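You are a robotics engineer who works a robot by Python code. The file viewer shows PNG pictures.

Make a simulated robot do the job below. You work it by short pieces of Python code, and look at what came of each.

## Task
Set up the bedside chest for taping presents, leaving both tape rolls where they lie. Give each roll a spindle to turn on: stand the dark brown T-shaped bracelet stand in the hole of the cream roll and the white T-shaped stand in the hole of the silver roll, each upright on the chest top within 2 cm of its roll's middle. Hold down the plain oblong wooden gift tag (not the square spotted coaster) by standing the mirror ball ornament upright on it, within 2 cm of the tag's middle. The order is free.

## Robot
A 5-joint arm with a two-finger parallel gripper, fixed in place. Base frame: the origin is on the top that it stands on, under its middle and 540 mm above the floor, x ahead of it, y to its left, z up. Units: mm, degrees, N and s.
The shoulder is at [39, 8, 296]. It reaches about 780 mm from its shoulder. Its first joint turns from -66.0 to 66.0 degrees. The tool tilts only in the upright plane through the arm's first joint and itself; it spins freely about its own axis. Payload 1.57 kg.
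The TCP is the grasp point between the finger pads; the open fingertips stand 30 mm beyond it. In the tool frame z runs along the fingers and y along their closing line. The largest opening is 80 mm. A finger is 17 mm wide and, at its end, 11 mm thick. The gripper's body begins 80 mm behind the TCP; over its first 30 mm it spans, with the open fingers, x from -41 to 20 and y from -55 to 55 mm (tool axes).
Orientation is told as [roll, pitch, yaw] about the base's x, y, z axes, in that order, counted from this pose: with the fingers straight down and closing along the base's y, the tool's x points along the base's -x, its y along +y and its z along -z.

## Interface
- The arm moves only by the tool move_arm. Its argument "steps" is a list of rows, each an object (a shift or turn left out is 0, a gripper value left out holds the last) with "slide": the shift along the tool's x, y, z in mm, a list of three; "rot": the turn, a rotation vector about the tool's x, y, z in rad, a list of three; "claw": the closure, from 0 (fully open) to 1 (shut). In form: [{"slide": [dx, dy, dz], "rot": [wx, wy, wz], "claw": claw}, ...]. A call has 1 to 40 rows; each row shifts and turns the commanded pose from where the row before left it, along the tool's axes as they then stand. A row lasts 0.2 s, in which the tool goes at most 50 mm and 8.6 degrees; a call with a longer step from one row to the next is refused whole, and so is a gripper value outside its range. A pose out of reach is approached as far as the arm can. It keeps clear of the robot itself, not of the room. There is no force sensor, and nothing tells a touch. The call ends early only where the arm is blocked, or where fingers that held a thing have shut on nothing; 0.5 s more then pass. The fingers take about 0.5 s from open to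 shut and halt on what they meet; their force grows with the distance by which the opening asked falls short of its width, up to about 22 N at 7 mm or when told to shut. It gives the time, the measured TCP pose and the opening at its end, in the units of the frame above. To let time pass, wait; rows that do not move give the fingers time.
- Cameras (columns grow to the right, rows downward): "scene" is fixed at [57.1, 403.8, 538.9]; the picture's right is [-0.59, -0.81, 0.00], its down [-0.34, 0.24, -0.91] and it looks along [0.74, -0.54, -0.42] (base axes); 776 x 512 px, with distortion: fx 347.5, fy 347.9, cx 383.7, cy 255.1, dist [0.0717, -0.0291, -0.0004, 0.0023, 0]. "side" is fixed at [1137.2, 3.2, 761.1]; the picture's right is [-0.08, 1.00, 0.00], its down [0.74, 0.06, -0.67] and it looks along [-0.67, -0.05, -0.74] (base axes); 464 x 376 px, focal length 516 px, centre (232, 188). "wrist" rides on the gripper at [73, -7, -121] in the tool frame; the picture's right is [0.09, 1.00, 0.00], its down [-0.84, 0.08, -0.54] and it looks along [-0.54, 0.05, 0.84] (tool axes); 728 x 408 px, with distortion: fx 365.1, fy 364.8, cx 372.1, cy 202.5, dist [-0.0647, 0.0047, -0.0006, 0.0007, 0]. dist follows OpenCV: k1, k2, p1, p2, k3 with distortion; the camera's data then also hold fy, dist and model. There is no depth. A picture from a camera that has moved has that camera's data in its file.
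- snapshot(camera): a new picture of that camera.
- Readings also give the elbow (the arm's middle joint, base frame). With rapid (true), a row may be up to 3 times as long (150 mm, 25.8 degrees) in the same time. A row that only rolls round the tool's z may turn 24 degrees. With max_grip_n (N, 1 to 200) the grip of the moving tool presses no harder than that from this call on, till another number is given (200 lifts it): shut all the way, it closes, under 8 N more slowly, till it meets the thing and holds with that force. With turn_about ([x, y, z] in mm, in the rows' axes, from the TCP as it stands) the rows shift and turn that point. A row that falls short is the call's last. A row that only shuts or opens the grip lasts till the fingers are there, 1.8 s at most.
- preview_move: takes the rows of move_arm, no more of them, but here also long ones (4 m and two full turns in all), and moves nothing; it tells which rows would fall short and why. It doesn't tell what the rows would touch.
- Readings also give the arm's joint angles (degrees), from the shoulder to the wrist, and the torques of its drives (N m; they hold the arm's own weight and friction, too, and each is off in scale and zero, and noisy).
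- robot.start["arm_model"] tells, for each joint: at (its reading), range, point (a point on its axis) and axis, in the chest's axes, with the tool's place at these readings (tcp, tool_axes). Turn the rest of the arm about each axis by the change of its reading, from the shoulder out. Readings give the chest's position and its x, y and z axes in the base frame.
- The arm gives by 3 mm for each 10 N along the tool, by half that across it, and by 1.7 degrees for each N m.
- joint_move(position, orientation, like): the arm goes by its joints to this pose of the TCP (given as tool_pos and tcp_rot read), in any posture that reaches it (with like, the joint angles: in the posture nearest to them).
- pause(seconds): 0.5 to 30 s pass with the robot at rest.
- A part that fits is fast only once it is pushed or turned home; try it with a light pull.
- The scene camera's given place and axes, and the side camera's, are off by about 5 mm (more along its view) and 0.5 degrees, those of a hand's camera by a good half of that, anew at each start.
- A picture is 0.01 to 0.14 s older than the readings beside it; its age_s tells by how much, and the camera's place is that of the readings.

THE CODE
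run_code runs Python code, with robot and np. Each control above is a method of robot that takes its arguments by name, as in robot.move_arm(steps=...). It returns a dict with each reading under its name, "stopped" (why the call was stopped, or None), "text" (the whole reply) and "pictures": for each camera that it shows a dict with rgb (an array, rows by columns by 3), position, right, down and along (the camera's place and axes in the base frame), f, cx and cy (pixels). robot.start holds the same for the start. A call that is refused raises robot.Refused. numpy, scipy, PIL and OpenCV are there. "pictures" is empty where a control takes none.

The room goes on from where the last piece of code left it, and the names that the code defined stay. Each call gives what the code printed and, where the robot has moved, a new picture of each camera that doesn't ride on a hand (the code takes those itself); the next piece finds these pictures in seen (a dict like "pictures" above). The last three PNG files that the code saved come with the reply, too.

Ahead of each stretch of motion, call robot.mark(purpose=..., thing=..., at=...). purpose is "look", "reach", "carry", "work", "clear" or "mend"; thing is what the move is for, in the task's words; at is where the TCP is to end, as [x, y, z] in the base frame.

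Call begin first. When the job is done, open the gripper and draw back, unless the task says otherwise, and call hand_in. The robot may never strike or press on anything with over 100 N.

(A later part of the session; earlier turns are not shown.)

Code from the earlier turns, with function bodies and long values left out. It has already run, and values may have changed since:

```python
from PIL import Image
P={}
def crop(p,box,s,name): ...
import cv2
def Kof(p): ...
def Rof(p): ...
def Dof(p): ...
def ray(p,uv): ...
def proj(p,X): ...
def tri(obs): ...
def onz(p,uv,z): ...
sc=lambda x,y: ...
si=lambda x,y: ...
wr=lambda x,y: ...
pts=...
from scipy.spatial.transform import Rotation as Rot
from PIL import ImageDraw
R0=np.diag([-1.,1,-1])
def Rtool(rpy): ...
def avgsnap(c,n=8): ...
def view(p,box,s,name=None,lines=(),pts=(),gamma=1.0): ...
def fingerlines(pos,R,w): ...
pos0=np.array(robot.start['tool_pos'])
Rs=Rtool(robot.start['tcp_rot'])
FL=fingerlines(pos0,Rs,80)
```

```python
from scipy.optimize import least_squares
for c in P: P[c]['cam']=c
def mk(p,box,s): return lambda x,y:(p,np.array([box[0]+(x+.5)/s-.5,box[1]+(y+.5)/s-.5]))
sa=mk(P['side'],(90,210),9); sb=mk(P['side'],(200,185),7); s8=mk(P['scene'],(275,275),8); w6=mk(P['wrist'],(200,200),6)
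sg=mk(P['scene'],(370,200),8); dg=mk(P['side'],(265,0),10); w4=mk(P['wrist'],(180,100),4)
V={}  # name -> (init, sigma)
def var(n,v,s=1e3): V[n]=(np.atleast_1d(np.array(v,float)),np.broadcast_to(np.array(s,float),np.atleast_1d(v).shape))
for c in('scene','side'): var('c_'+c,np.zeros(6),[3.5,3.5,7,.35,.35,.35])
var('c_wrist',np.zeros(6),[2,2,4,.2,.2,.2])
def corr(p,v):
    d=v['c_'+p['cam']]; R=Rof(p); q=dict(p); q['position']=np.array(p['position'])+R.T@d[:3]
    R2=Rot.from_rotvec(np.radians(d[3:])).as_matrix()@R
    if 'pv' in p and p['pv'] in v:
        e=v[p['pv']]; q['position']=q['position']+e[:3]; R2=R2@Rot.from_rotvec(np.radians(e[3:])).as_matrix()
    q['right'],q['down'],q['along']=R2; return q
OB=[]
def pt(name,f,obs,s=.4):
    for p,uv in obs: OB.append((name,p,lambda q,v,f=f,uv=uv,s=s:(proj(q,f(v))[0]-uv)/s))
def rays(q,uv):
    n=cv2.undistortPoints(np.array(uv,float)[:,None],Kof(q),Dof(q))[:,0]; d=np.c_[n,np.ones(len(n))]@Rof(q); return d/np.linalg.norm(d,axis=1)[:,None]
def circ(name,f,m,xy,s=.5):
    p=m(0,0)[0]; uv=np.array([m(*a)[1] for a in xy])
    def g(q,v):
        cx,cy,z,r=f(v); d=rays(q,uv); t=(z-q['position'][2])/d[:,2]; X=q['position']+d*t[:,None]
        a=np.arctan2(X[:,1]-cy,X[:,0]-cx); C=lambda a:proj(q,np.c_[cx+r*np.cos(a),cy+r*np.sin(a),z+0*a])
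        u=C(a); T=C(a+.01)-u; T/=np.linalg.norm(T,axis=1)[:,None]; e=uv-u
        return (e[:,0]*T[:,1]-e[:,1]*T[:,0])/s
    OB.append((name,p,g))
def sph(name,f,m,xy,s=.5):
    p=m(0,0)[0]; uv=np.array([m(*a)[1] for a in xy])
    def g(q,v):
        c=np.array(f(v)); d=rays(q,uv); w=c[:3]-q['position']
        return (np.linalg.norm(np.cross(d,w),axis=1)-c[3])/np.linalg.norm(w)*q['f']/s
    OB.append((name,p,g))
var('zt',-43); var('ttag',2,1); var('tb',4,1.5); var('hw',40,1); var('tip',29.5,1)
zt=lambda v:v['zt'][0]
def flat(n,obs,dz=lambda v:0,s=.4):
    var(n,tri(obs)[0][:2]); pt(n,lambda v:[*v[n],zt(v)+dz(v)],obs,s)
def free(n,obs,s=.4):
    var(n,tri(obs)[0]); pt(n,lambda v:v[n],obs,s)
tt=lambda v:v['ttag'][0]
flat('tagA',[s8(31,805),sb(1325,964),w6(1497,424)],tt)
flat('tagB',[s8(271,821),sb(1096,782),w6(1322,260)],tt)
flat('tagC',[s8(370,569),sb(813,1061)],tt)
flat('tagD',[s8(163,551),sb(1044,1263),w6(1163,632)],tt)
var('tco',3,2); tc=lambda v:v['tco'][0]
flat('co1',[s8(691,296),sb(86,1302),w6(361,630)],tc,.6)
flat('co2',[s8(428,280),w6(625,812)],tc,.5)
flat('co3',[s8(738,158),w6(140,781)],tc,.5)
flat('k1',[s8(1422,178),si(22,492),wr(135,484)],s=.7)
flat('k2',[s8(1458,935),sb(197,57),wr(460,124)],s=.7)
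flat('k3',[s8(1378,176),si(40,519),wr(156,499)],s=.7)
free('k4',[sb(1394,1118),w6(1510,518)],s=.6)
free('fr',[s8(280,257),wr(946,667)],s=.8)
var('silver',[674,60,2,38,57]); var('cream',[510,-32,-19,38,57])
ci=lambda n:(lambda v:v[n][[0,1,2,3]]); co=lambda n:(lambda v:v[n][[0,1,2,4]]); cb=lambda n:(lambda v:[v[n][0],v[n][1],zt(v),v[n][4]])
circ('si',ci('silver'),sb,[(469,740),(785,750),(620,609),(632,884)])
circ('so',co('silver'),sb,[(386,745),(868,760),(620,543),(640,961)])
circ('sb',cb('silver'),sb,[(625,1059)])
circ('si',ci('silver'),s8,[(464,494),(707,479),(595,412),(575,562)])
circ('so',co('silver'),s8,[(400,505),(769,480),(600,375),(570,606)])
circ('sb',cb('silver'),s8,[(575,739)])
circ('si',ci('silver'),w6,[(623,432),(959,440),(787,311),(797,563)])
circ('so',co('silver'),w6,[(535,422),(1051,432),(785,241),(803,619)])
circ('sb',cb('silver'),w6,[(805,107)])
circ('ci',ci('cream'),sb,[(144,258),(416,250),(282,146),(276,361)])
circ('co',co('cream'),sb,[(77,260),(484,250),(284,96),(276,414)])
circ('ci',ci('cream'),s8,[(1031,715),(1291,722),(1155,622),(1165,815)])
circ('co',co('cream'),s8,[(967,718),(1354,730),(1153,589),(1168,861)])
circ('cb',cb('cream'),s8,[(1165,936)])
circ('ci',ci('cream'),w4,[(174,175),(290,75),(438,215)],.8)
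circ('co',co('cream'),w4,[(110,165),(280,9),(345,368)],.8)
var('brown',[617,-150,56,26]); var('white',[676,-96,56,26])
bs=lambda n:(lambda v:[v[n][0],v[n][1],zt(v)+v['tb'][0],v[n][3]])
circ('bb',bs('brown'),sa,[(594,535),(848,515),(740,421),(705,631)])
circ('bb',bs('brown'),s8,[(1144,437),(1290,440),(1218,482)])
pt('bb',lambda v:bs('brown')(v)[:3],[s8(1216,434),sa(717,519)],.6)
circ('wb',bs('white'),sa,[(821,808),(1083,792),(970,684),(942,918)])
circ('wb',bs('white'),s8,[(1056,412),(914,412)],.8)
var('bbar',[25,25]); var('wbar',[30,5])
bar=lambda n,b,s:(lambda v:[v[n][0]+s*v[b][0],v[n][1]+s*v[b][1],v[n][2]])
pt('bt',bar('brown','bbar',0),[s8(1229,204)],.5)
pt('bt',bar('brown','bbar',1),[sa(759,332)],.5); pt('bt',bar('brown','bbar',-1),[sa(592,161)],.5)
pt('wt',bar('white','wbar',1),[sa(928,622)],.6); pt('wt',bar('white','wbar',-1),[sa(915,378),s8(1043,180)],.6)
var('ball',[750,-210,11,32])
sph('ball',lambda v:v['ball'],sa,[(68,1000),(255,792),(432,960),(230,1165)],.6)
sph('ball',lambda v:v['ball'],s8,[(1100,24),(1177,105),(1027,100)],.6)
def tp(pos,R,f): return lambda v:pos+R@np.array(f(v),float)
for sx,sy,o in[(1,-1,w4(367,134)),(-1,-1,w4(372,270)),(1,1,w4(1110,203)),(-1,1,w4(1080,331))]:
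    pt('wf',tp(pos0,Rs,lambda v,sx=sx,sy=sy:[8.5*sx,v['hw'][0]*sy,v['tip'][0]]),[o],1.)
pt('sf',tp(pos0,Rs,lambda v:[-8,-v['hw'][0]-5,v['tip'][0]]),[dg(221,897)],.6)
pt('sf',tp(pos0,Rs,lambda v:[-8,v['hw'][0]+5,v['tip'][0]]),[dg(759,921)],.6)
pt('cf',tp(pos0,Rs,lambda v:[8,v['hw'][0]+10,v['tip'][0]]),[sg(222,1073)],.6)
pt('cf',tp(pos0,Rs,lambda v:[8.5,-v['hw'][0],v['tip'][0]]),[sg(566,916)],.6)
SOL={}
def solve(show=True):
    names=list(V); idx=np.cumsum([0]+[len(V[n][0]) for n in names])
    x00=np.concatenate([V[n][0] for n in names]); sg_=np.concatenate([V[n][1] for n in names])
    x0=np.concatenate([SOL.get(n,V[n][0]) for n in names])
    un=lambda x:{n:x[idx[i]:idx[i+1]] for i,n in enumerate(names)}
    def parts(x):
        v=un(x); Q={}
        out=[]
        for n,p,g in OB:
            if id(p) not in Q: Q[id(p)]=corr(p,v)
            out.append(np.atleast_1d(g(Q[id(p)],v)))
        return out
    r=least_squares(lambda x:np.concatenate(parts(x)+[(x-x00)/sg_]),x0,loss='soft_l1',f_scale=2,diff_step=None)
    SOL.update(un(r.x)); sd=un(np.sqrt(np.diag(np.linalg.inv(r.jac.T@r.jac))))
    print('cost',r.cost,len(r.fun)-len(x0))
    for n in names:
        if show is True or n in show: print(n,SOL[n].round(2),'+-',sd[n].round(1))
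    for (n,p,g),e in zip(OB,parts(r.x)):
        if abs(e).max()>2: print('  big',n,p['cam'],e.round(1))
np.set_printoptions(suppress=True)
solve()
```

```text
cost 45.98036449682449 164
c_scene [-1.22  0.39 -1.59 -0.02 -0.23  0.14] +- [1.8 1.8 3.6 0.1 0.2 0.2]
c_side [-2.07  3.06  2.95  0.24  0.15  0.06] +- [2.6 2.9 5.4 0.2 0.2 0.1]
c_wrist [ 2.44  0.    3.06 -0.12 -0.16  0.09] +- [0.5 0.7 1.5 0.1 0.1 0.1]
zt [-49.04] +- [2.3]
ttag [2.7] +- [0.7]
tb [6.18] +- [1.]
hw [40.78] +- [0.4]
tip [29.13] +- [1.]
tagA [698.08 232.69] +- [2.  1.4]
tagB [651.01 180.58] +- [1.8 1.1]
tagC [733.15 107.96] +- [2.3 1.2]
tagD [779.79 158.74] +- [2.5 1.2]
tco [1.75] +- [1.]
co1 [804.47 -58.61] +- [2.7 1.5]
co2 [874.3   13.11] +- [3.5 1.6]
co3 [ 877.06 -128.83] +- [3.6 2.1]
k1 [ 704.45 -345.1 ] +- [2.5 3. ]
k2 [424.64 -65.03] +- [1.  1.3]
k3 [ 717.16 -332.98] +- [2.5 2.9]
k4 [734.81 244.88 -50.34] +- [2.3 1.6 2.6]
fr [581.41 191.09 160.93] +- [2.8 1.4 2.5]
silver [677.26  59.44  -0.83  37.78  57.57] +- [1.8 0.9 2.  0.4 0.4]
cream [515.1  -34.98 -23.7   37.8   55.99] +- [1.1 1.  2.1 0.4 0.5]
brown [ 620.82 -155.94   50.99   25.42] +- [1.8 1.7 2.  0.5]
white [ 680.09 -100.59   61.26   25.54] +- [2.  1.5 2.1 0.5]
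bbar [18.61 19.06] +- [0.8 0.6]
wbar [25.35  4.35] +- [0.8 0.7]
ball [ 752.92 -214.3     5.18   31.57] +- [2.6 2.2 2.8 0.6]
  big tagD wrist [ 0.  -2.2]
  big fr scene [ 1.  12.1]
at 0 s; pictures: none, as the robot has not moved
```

```python
OB[:]=[o for o in OB if o[0]!='fr']; del V['fr']; SOL.pop('fr')
solve(['zt','silver','cream','brown','white','ball','c_wrist'])
C={c:corr(P[c],SOL) for c in P}
print('frame top corner',tri([(C['scene'],(288,237.5)),(C['wrist'],wr(946,667)[1])]), tri([(C['scene'],(229,354)),(C['wrist'],wr(946,667)[1])]))
print('frame bottom',onz(C['scene'],(229,354),-49),onz(C['scene'],(310,307),-49))
print('pillow corners',onz(C['side'],(250,108),40),onz(C['side'],(245,68),100),onz(C['side'],(235,28),170))
def pose(q):
    az,r,z,t,ro=q[:5]; a=np.radians(az)
    R=Rot.from_euler('z',az,degrees=True).as_matrix()@Rot.from_euler('y',-t,degrees=True).as_matrix()@R0@Rot.from_euler('z',ro,degrees=True).as_matrix()
    return np.array([r*np.cos(a),r*np.sin(a),z]),R
def qfor(X,t,d):
    # X lies d mm beyond the TCP on the tool's axis
    return np.array([np.degrees(np.arctan2(X[1],X[0])),np.hypot(X[0],X[1])-d*np.sin(np.radians(t)),X[2]+d*np.cos(np.radians(t)),t,0.])
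def rows_of(q0,qs):
    p,R=pose(q0); out=[]
    for q in qs:
        p2,R2=pose(q); row={'slide':(R.T@(p2-p)).tolist(),'rot':Rot.from_matrix(R.T@R2).as_rotvec().tolist()}
        out.append(row); p,R=p2,R2
    return out
AM=robot.start['arm_model']
def fk(j):
    p=np.array(AM['tcp']);R=np.array(AM['tool_axes']).T
    for i in range(6,-1,-1):
        ax=np.array(AM['axis'][i])
        if not ax.any(): continue
        M=Rot.from_rotvec(ax/np.linalg.norm(ax)*np.radians(j[i]-AM['at'][i])).as_matrix(); o=np.array(AM['point'][i]); p=M@(p-o)+o; R=M@R
    return p+[0,0,295],R
qc=np.array([11.85,409.7,240.1,0,11.85])
for n,q in [('white',qfor([*SOL['white'][:2],5],50,15)),('silver',qfor([*SOL['silver'][:2],5],50,15)),('brown',qfor([*SOL['brown'][:2],3],50,15)),('cream',qfor([*SOL['cream'][:2],3],50,15))]+[('ball%d'%d,qfor(SOL['ball'][:3],68.7,d)) for d in(10,16,18,20,22,24,26,30)]+[('tag',qfor([715.5,170,8],68.7,22))]:
    print(n,q.round(1),robot.preview_move(steps=rows_of(qc,[qc+(q-qc)*s for s in np.linspace(0,1,21)[1:]]))['text'][:400])
```

```text
cost 24.15426234952781 160
c_wrist [ 2.48 -0.16  3.5  -0.09 -0.15  0.12] +- [0.4 0.7 1.5 0.1 0.1 0.1]
zt [-49.1] +- [2.3]
silver [677.38  59.46  -0.92  37.78  57.56] +- [1.8 0.9 2.  0.4 0.4]
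cream [515.25 -34.96 -23.75  37.79  55.99] +- [1.1 1.  2.1 0.4 0.5]
brown [ 620.94 -155.96   50.93   25.43] +- [1.8 1.7 2.  0.5]
white [ 680.22 -100.6    61.22   25.54] +- [2.  1.5 2.1 0.5]
ball [ 753.02 -214.34    5.05   31.58] +- [2.6 2.2 2.8 0.6]
  big tagD wrist [ 0.1 -2. ]
frame top corner (array([547.8, 189.1, 269.6]), [71.5, 71.5]) (array([837.6, 304.7, -43.7]), [0.7, 0.7])
frame bottom [843.6 303.8 -49. ] [919.1  51.3 -49. ]
pillow corners [252.9 -30.9  40. ] [191.5 -46.7 100. ] [148.5 -72.  170. ]
white [ -8.4 676.1  14.6  50.    0. ] every row is in reach
silver [  5.  668.5  14.6  50.    0. ] every row is in reach
brown [-14.1 628.7  12.6  50.    0. ] every row is in reach
cream [ -3.9 504.9  12.6  50.    0. ] every row is in reach
ball10 [-15.9 773.6   8.7  68.7   0. ] would fall short: row 20 (row 20: the arm is stretched; short by 14.0 mm and 2.0 degrees; no clear posture reaches the last pose from here)
ball16 [-15.9 768.   10.9  68.7   0. ] would fall short: row 20 (row 20: the arm is stretched; short by 6.0 mm and 1.0 degrees; no clear posture reaches the last pose from here)
ball18 [-15.9 766.2  11.6  68.7   0. ] would fall short: row 20 (row 20: the arm is stretched; short by 3.0 mm and 0.0 degrees; no clear posture reaches the last pose from here)
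ball20 [-15.9 764.3  12.3  68.7   0. ] every row is in reach
ball22 [-15.9 762.4  13.   68.7   0. ] every row is in reach
ball24 [-15.9 760.6  13.8  68.7   0. ] every row is in reach
ball26 [-15.9 758.7  14.5  68.7   0. ] every row is in reach
ball30 [-15.9 755.   15.9  68.7   0. ] every row is in reach
tag [ 13.4 714.9  16.   68.7   0. ] every row is in reach
at 0 s; pictures: scene, side
```

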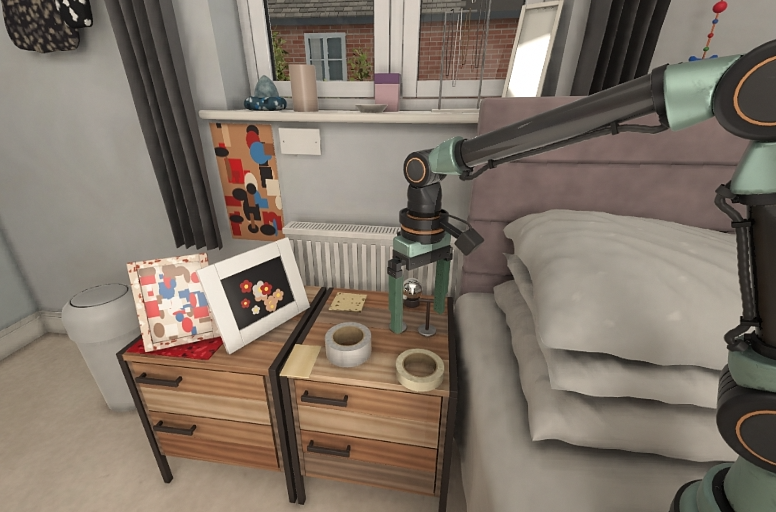

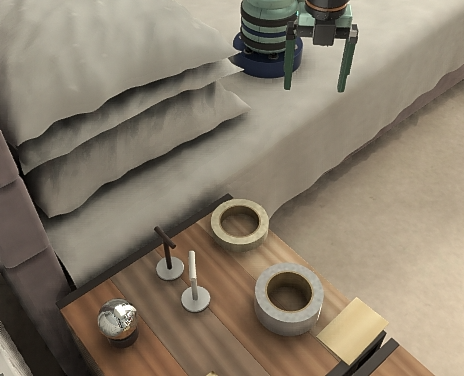

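```python
from scipy.interpolate import BSpline
claw_c=0.
def path(q0,ctrl,vmax=32,wmax=6.5,nmin=4,endslow=1.0):
    c=np.array([q0]+list(ctrl),float); k=min(2,len(c)-1)
    kn=np.r_[[0]*k,np.linspace(0,1,len(c)-k+1),[1]*k]; u=np.linspace(0,1,301); Q=BSpline(kn,c,k)(u)
    PS=[pose(q) for q in Q]
    ds=[max(np.linalg.norm(b[0]-a[0])/vmax,np.degrees(Rot.from_matrix(a[1].T@b[1]).magnitude())/wmax) for a,b in zip(PS,PS[1:])]
    S=np.r_[0,np.cumsum(ds)]
    for n in range(nmin,80):
        i=np.arange(n)+.5; w=np.minimum(1,np.minimum(i/2.5,(n-i)/(2.5*endslow)))
        if w.sum()>=S[-1]: break
    s=np.cumsum(w)/w.sum()*S[-1]
    return [np.array([np.interp(x,S,Q[:,j]) for j in range(5)]) for x in s]
LOG=[]
def run(qs,claw=None,span=(0,1),**kw):
    global qc,claw_c,last
    rows=rows_of(qc,qs); n=len(rows)
    if claw is not None:
        for i,r in enumerate(rows):
            f=np.clip(((i+1)/n-span[0])/(span[1]-span[0]),0,1); r['claw']=float(claw_c+(claw-claw_c)*f)
        claw_c=claw
    last=robot.move_arm(steps=rows,**kw); qc=np.array(qs[-1]); LOG.append((qc,last))
    print(n,'rows;',last['text']); print('stopped',last['stopped'],'aim',pose(qc)[0].round(1),'fk',fk(last['joint angles'])[0].round(1),'rot err',np.degrees(Rot.from_matrix(pose(qc)[1].T@Rtool(last['tcp_rot'])).as_rotvec()).round(2))
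    return last
qg=qfor([*SOL['white'][:2],6],50,15)
qpre=qg+[0,-78,48,0,0]
qs=path(qc,[qpre+[0,-60,55,0,0],qpre],vmax=36)
print(np.array(qs).round(1))
pv=robot.preview_move(steps=rows_of(qc,qs))['text'];print(pv)
assert 'every row' in pv
robot.mark(purpose='reach',thing='white T-shaped stand',at=pose(qg)[0].round(1).tolist())
run(qs,claw=.6,span=(.1,.7))
P1={c:dict(avgsnap(c,6),cam=c) for c in P}
def ring(cx,cy,z,r): a=np.linspace(0,2*np.pi,49); return np.c_[cx+r*np.cos(a),cy+r*np.sin(a),z+0*a]
def model(names=('silver','cream','brown','white','tag')):
    v=SOL;L=[]
    for n in('silver','cream'):
        if n in names: L+=[ring(*ci(n)(v)),ring(*co(n)(v))]
    for n,b in(('brown','bbar'),('white','wbar')):
        if n in names: L+=[ring(*bs(n)(v)),np.array([bs(n)(v)[:3],bar(n,b,0)(v)]),np.array([bar(n,b,-1)(v),bar(n,b,1)(v)])]
    if 'tag' in names: L.append(np.array([[*v['tag'+k],zt(v)+tt(v)] for k in 'ABCDA']))
    return L
def cur(): return np.array(last['tool_pos']),Rtool(last['tcp_rot'])
pos1,R1=cur(); FL=fingerlines(pos1,R1,last['gripper_width'])
view(corr(P1['wrist'],SOL),(0,0,728,408),2,'a.png',model(('brown','white','silver'))+FL,gamma=.7)
view(corr(P1['side'],SOL),(90,150,290,355),6,'b.png',FL,gamma=.7)
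view(corr(P1['scene'],SOL),(360,240,520,360),8,'c.png',FL+model(('brown','white')),gamma=.7)
```

```text
[[ 11.4 412.9 237.1   1.2  11.6]
 [  9.9 422.5 228.    4.9  10.7]
 [  7.4 438.9 212.5  11.1   9.2]
 [  4.9 456.  196.3  17.2   7.8]
 [  2.4 473.9 179.5  23.3   6.3]
 [ -0.1 492.9 161.6  29.4   4.9]
 [ -2.5 512.9 142.8  35.3   3.5]
 [ -4.6 533.5 123.6  40.7   2.2]
 [ -6.5 555.1 103.4  45.3   1.1]
 [ -7.9 578.2  82.   48.8   0.3]
 [ -8.4 593.1  68.3  49.9   0. ]
 [ -8.4 598.1  63.6  50.    0. ]]
every row is in reach
12 rows; time_s: 2.9
tool_pos: [591.8, -87.8, 64.2]
tcp_rot: [0.0, -49.9, -8.4]
gripper_width: 32.0
joint angles: [8.4, 49.5, 0.0, 98.1, 0.0, -17.5, -0.1]
joint torques: [0.5, -7.66, 0.31, -3.74, -0.03, -0.97, 0.01]
elbow: [249.3, -38.2, 447.4]
joints allow a turn about the tool's z of: [170.0, -170.0]
chest position: [-0.2, 0.2, 295.0]
chest axes: [[1.0, 0.0, 0.0], [0.0, 1.0, 0.0], [0.0, 0.0, 1.0]]
stopped None aim [591.7 -87.5  63.6] fk [591.6 -87.3  63. ] rot err [-0.01  0.1  -0.01]
at 3 s; pictures: scene, side, a.png, b.png, c.png
```

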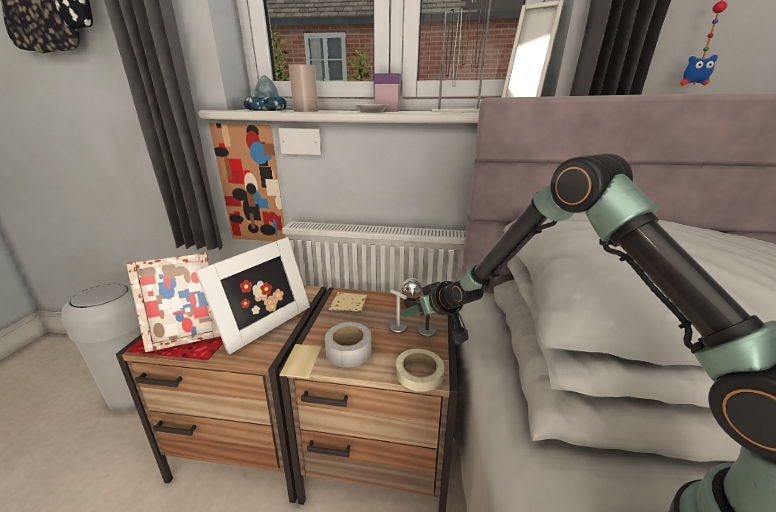

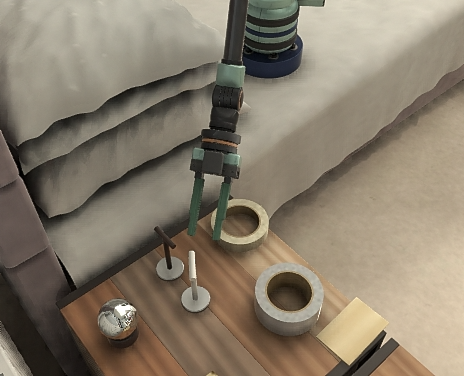

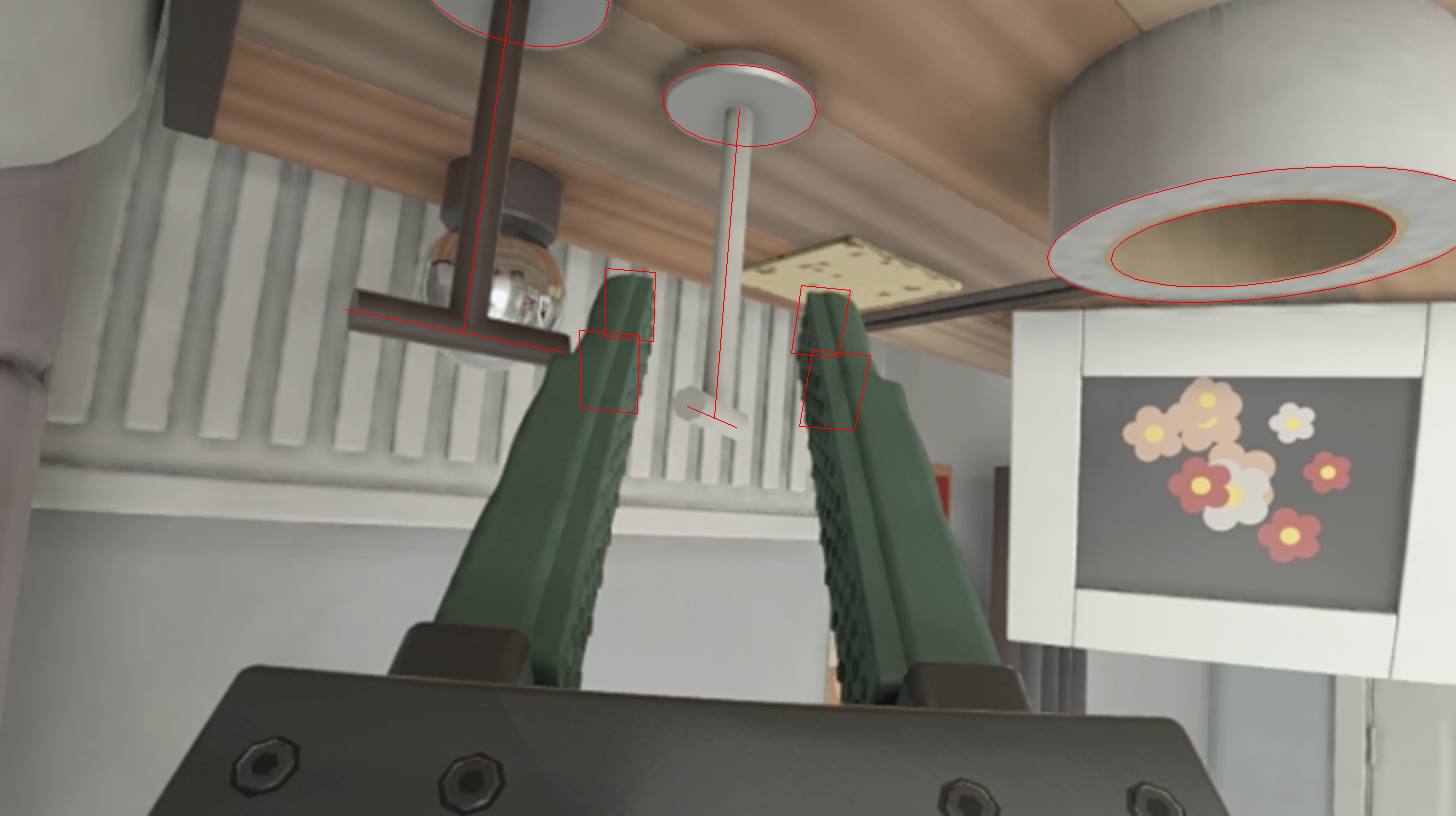

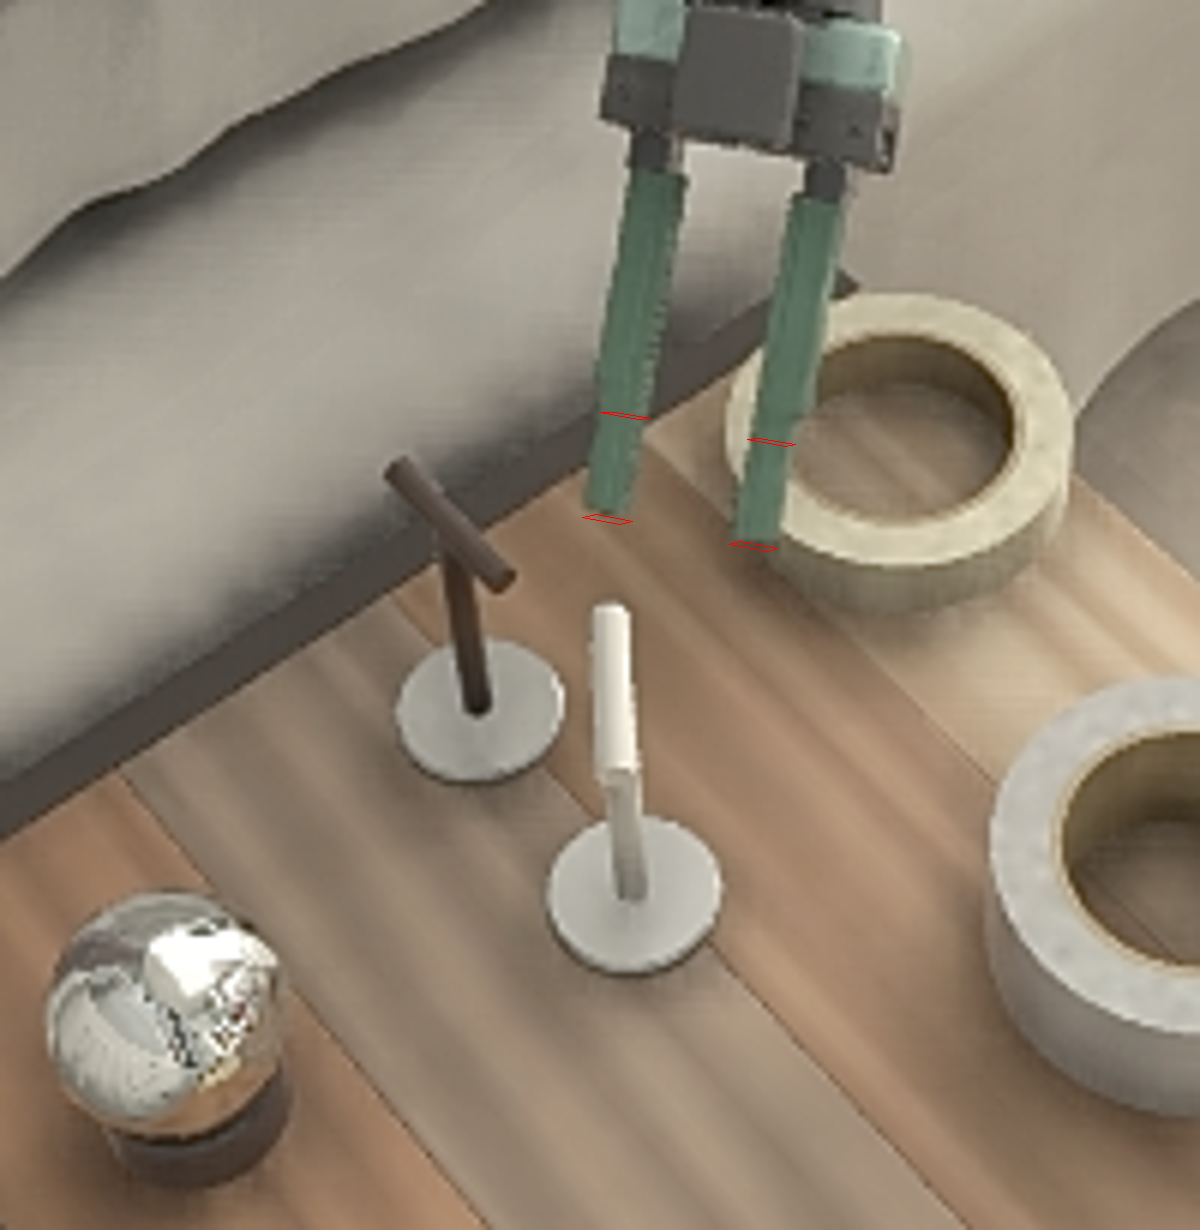

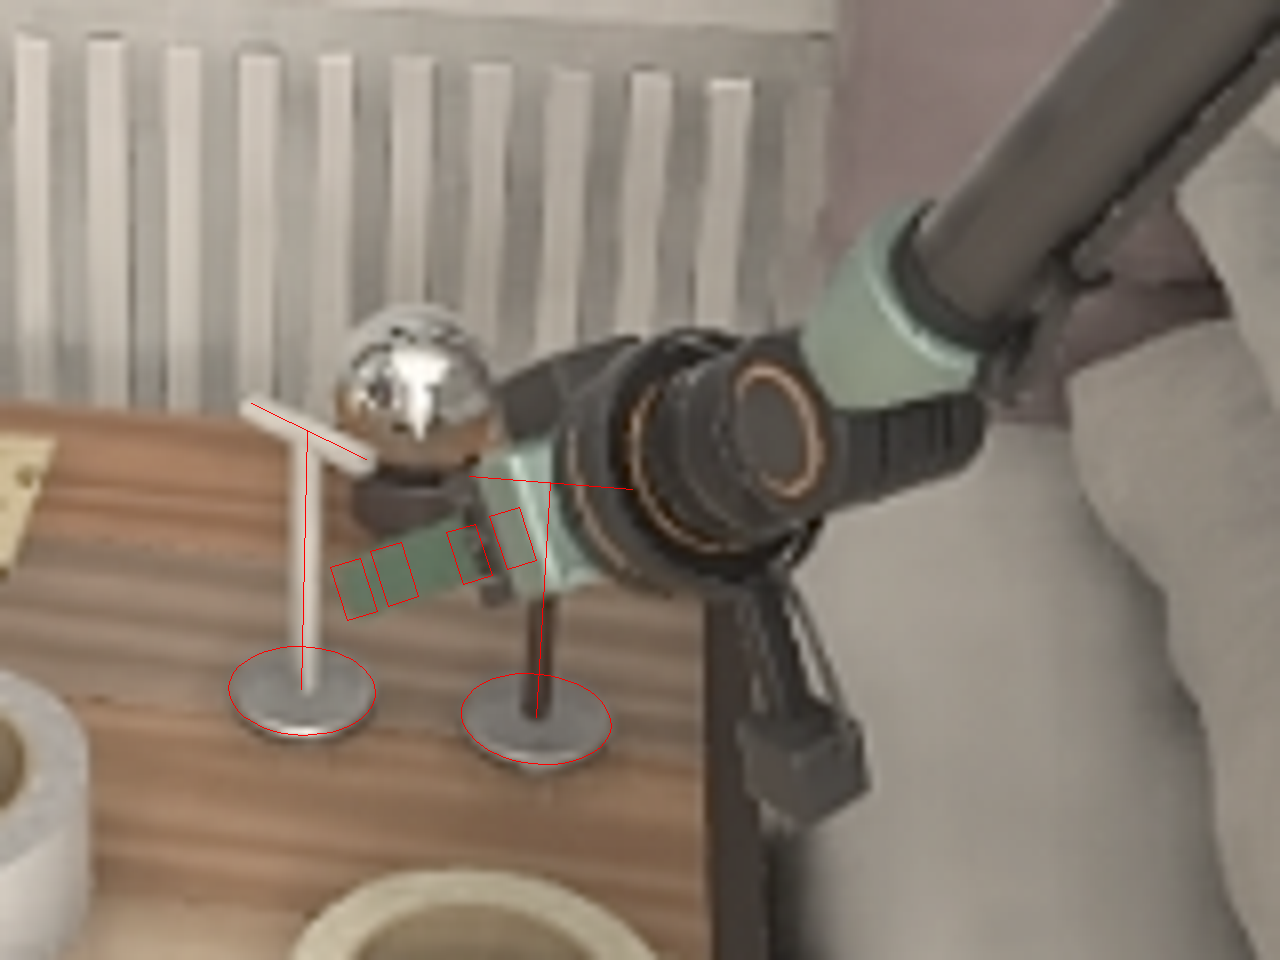

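```python
var('pv1',np.zeros(6),[.5,.5,.5,.08,.08,.08]); P1['wrist']['pv']='pv1'
var('pv0',np.zeros(6),[.5,.5,.5,.08,.08,.08]); P['wrist']['pv']='pv0'
w1=mk(P1['wrist'],(0,0),2); d1=mk(P1['side'],(90,150),6); c1=mk(P1['scene'],(360,240),8)
circ('wb1',bs('white'),w1,[(666,100),(817,109),(742,66),(740,146)])
circ('bb1',bs('brown'),w1,[(545,47),(610,5),(440,5)])
circ('si1',ci('silver'),w1,[(1113,257),(1397,228),(1300,201),(1210,287)])
circ('so1',co('silver'),w1,[(1048,257),(1340,167),(1190,303)])
pt('wt1',bar('white','wbar',-1),[w1(689,403),c1(368,464)],.5); pt('wt1',bar('white','wbar',1),[c1(250,407)],.6)
pt('bt1',bar('brown','bbar',-1),[w1(351,309)],.7);pt('bt1',bar('brown','bbar',0),[w1(467,333)],.7)
pt('k1',lambda v:[*v['k1'],zt(v)],[w1(163,126)],.6); pt('k3',lambda v:[*v['k3'],zt(v)],[w1(212,139)],.6)
pt('co1',lambda v:[*v['co1'],zt(v)+tc(v)],[w1(850,237)],.6); pt('co2',lambda v:[*v['co2'],zt(v)+tc(v)],[w1(963,287)],.6)
sph('ball1',lambda v:v['ball'],w1,[(418,290),(566,300),(488,370)],.8)
pm=(pos1+pose(qc)[0])/2; Rm=pose(qc)[1]
pt('sf1',tp(pm,Rm,lambda v:[0,-21.3,v['tip'][0]]),[d1(608,514)],.6); pt('sf1',tp(pm,Rm,lambda v:[0,21.3,v['tip'][0]]),[d1(755,542)],.6)
solve(['zt','silver','cream','brown','white','ball','c_wrist','c_side','c_scene','tip','tb','tagA','tagC'])
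qg2=qfor([*SOL['white'][:2],6],50,15); print(qg,qg2)
assert np.linalg.norm(pose(qg2)[0]-pose(qg)[0])<4
qg=qg2
robot.mark(purpose='reach',thing='white T-shaped stand',at=pose(qg)[0].round(1).tolist())
qs=path(qc,[qg],vmax=25); n=len(qs); qs+= [qg]*2
run(qs,claw=1.,span=(n/(n+2),(n+1)/(n+2)))
P2={c:dict(avgsnap(c,4),cam=c) for c in P}
FL=fingerlines(*cur(),last['gripper_width'])
view(corr(P2['wrist'],SOL),(0,0,728,408),2,'a.png',model(('brown','white','silver'))+FL,gamma=.7)
view(corr(P2['side'],SOL),(90,150,290,355),5,'b.png',FL,gamma=.7)
view(corr(P2['scene'],SOL),(360,240,520,360),8,'c.png',FL+model(('brown','white')),gamma=.7)
```

```text
cost 30.568633475152534 199
c_scene [-1.15 -0.17 -1.44  0.   -0.21  0.1 ] +- [1.6 1.7 2.1 0.1 0.1 0.1]
c_side [-1.93  4.56  3.34  0.16  0.15  0.08] +- [2.4 2.7 2.1 0.2 0.2 0.1]
c_wrist [ 2.12 -0.23  3.56 -0.07 -0.17  0.08] +- [0.5 0.8 0.8 0.1 0.1 0.1]
zt [-48.95] +- [1.2]
tb [6.21] +- [0.5]
tip [29.02] +- [0.8]
tagA [698.31 232.71] +- [1.  0.9]
tagC [733.39 108.11] +- [1.1 0.9]
silver [677.47  59.54  -0.77  37.78  57.63] +- [0.8 0.6 1.  0.2 0.2]
cream [515.34 -34.77 -23.62  37.79  55.97] +- [0.7 0.6 1.2 0.4 0.4]
brown [ 621.19 -155.42   50.74   25.06] +- [0.8 0.7 0.9 0.2]
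white [ 680.25 -100.33   60.23   25.25] +- [0.9 0.6 0.9 0.2]
ball [ 754.08 -213.07    6.53   31.34] +- [1.2 0.9 1.3 0.4]
  big tagD wrist [ 0.1 -2.1]
  big ball scene [-0.2 -0.4 -2.6]
[ -8.41296262 676.13140472  15.64181415  50.           0.        ] [ -8.38995975 676.11350146  15.64181415  50.           0.        ]
9 rows; time_s: 5.4
tool_pos: [669.8, -98.8, 15.6]
tcp_rot: [0.0, -49.9, -8.4]
gripper_width: 8.8
joint angles: [8.4, 70.0, 0.0, 67.5, 0.0, -7.4, -0.1]
joint torques: [0.38, -9.06, 0.35, -4.23, -0.03, -0.87, 0.03]
elbow: [286.1, -44.6, 361.2]
joints allow a turn about the tool's z of: [170.0, -170.0]
chest position: [-0.2, 0.2, 295.0]
chest axes: [[1.0, 0.0, 0.0], [0.0, 1.0, 0.0], [0.0, 0.0, 1.0]]
stopped None aim [668.9 -98.7  15.6] fk [669.3 -98.8  15.2] rot err [0.01 0.1  0.01]
at 5 s; pictures: scene, side, a.png, b.png, c.png
```

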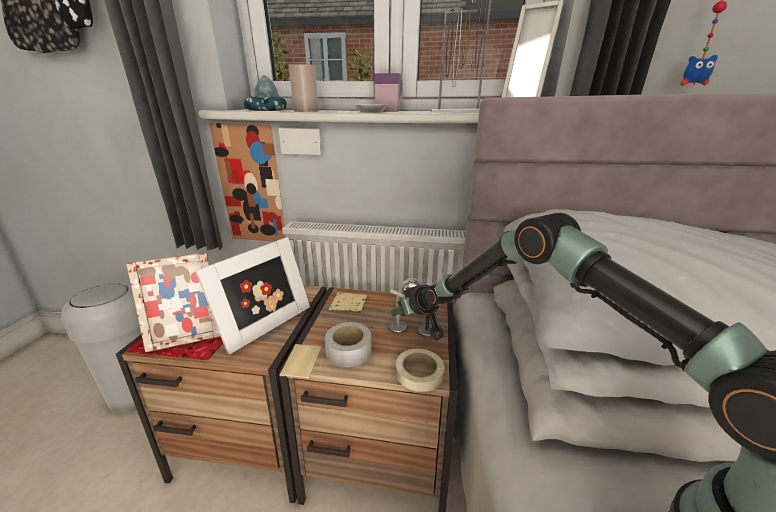

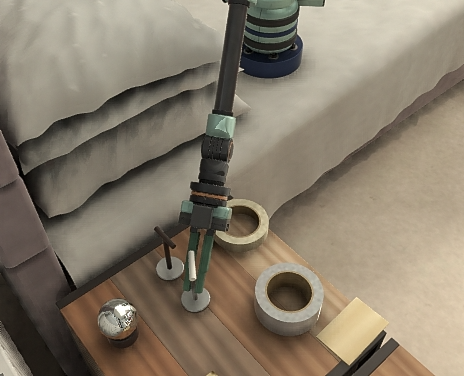

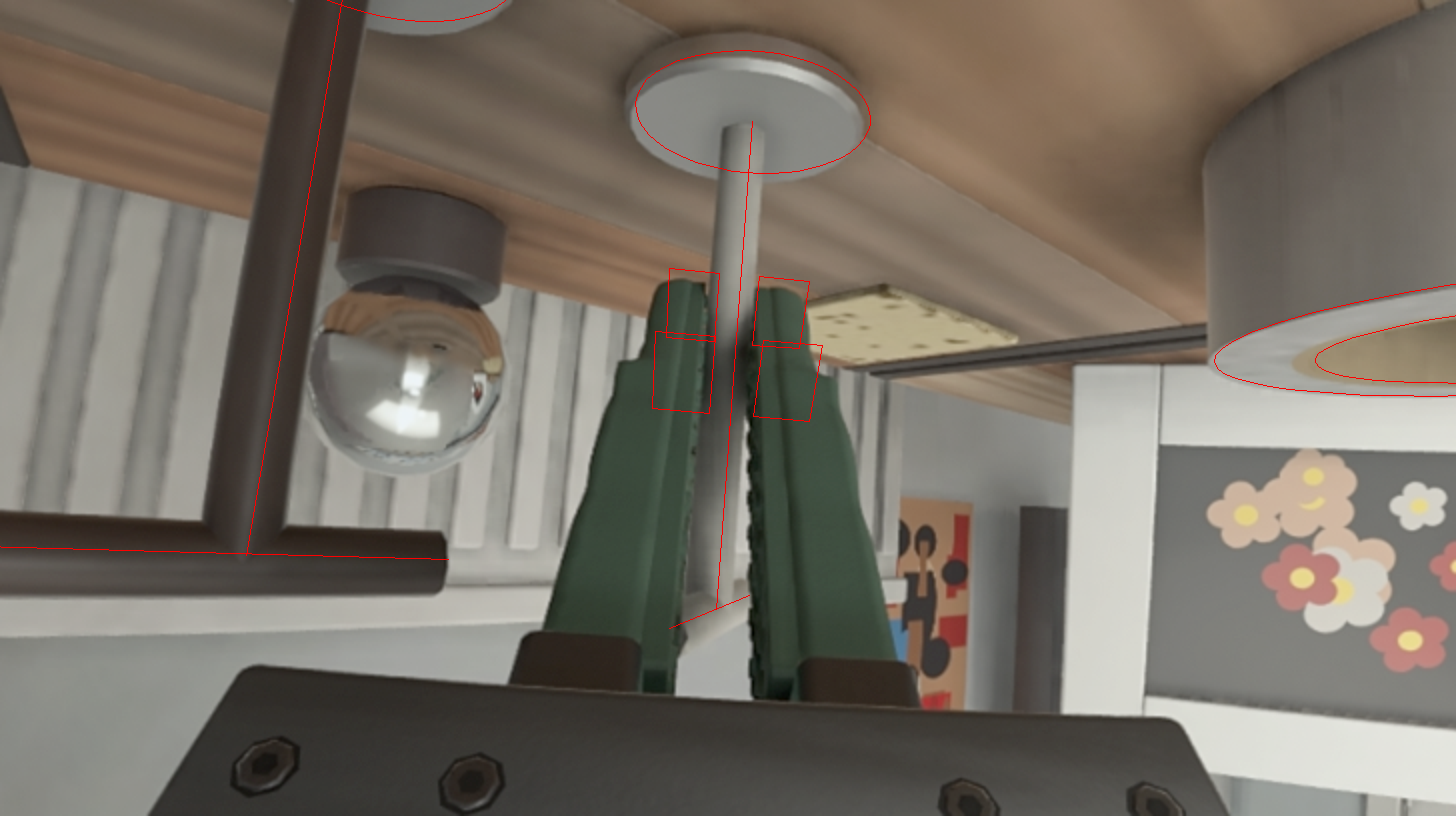

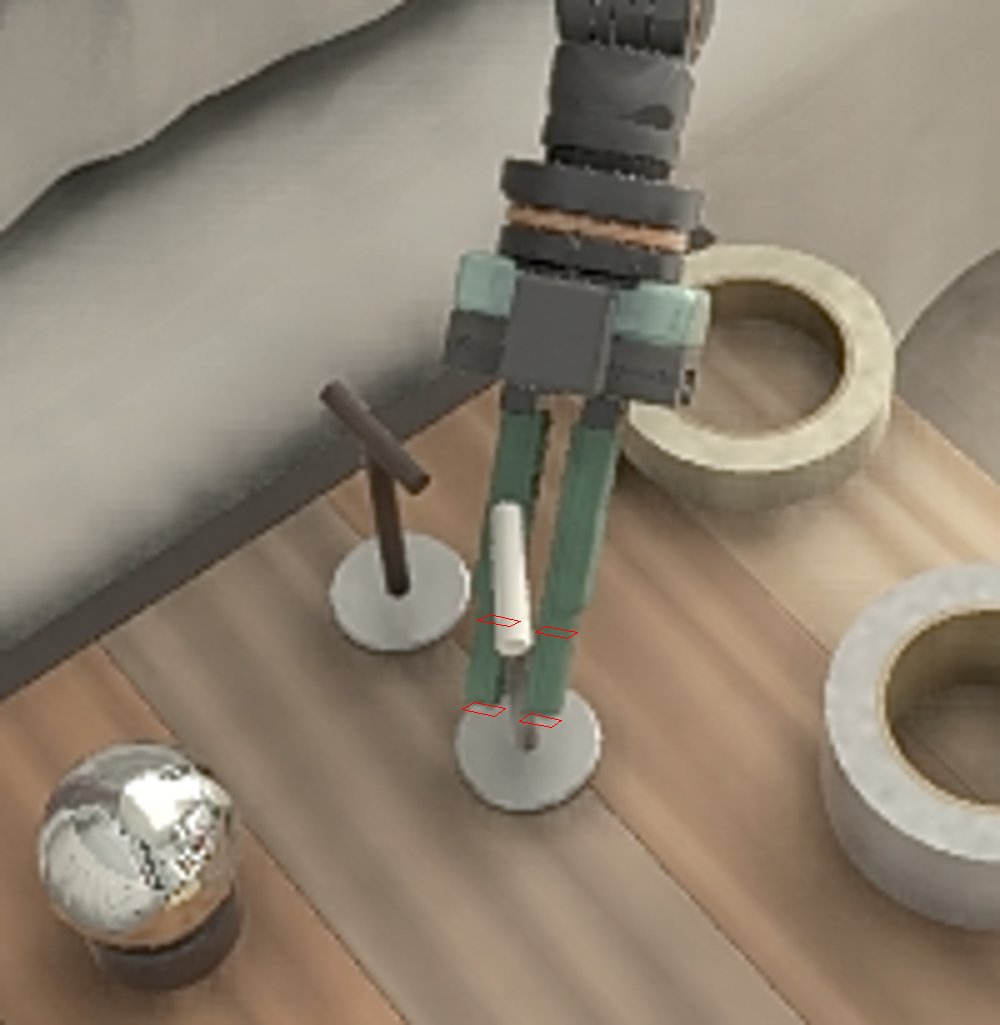

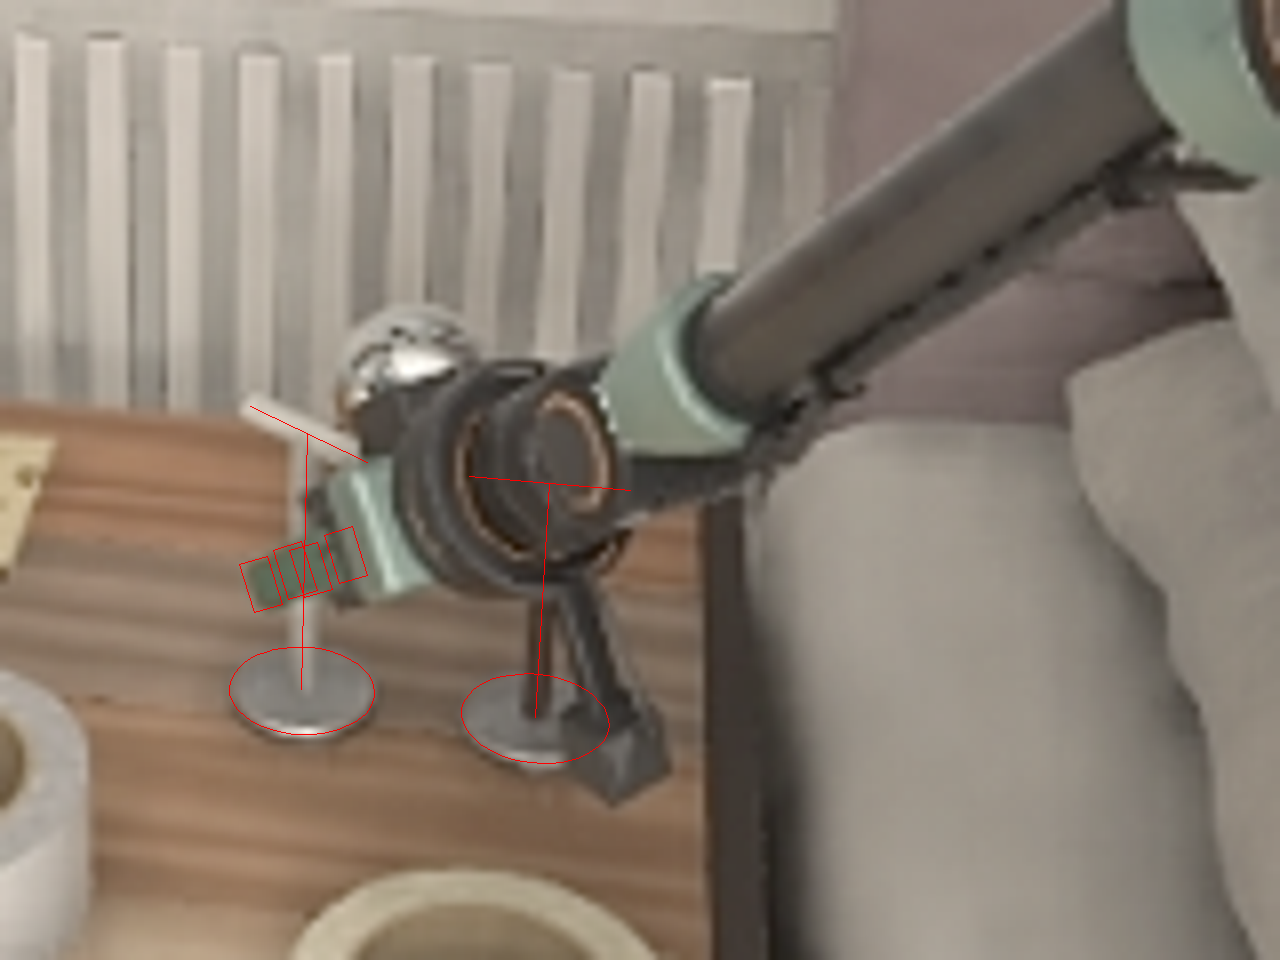

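```python
qp=qfor([*SOL['silver'][:2],6],50,15)
robot.mark(purpose='carry',thing='white T-shaped stand',at=pose(qp)[0].round(1).tolist())
up=lambda q,h:q+np.array([0,0,h,0,0])
run(path(qc,[up(qc,82),up(qp,82),up(qp,58)],vmax=30))
P3={c:dict(avgsnap(c,4),cam=c) for c in P}
s=SOL['silver']; Lm=[ring(s[0],s[1],zt(SOL)+6.2+58,25.2),np.array([[s[0],s[1],zt(SOL)+64],[s[0],s[1],60+58]])]+model(('silver',))
view(corr(P3['wrist'],SOL),(0,0,728,408),2,'a.png',Lm,gamma=.7)
view(corr(P3['side'],SOL),(200,170,400,376),5,'b.png',Lm,gamma=.7)
view(corr(P3['scene'],SOL),(280,255,440,385),8,'c.png',Lm,gamma=.7)
```

```text
10 rows; time_s: 7.9
tool_pos: [665.7, 57.5, 76.0]
tcp_rot: [0.0, -50.0, 5.1]
gripper_width: 8.8
joint angles: [-5.0, 58.7, 0.0, 76.3, 0.0, -5.0, 0.0]
joint torques: [0.05, -9.88, 0.33, -4.61, -0.03, -1.29, 0.03]
elbow: [271.9, 23.9, 409.7]
joints allow a turn about the tool's z of: [170.0, -170.0]
chest position: [-0.2, 0.2, 295.0]
chest axes: [[1.0, 0.0, 0.0], [0.0, 1.0, 0.0], [0.0, 0.0, 1.0]]
stopped None aim [666.   58.5  73.6] fk [665.3  58.3  73.2] rot err [-0.06  0.   -0.05]
at 8 s; pictures: scene, side, a.png, b.png, c.png
```

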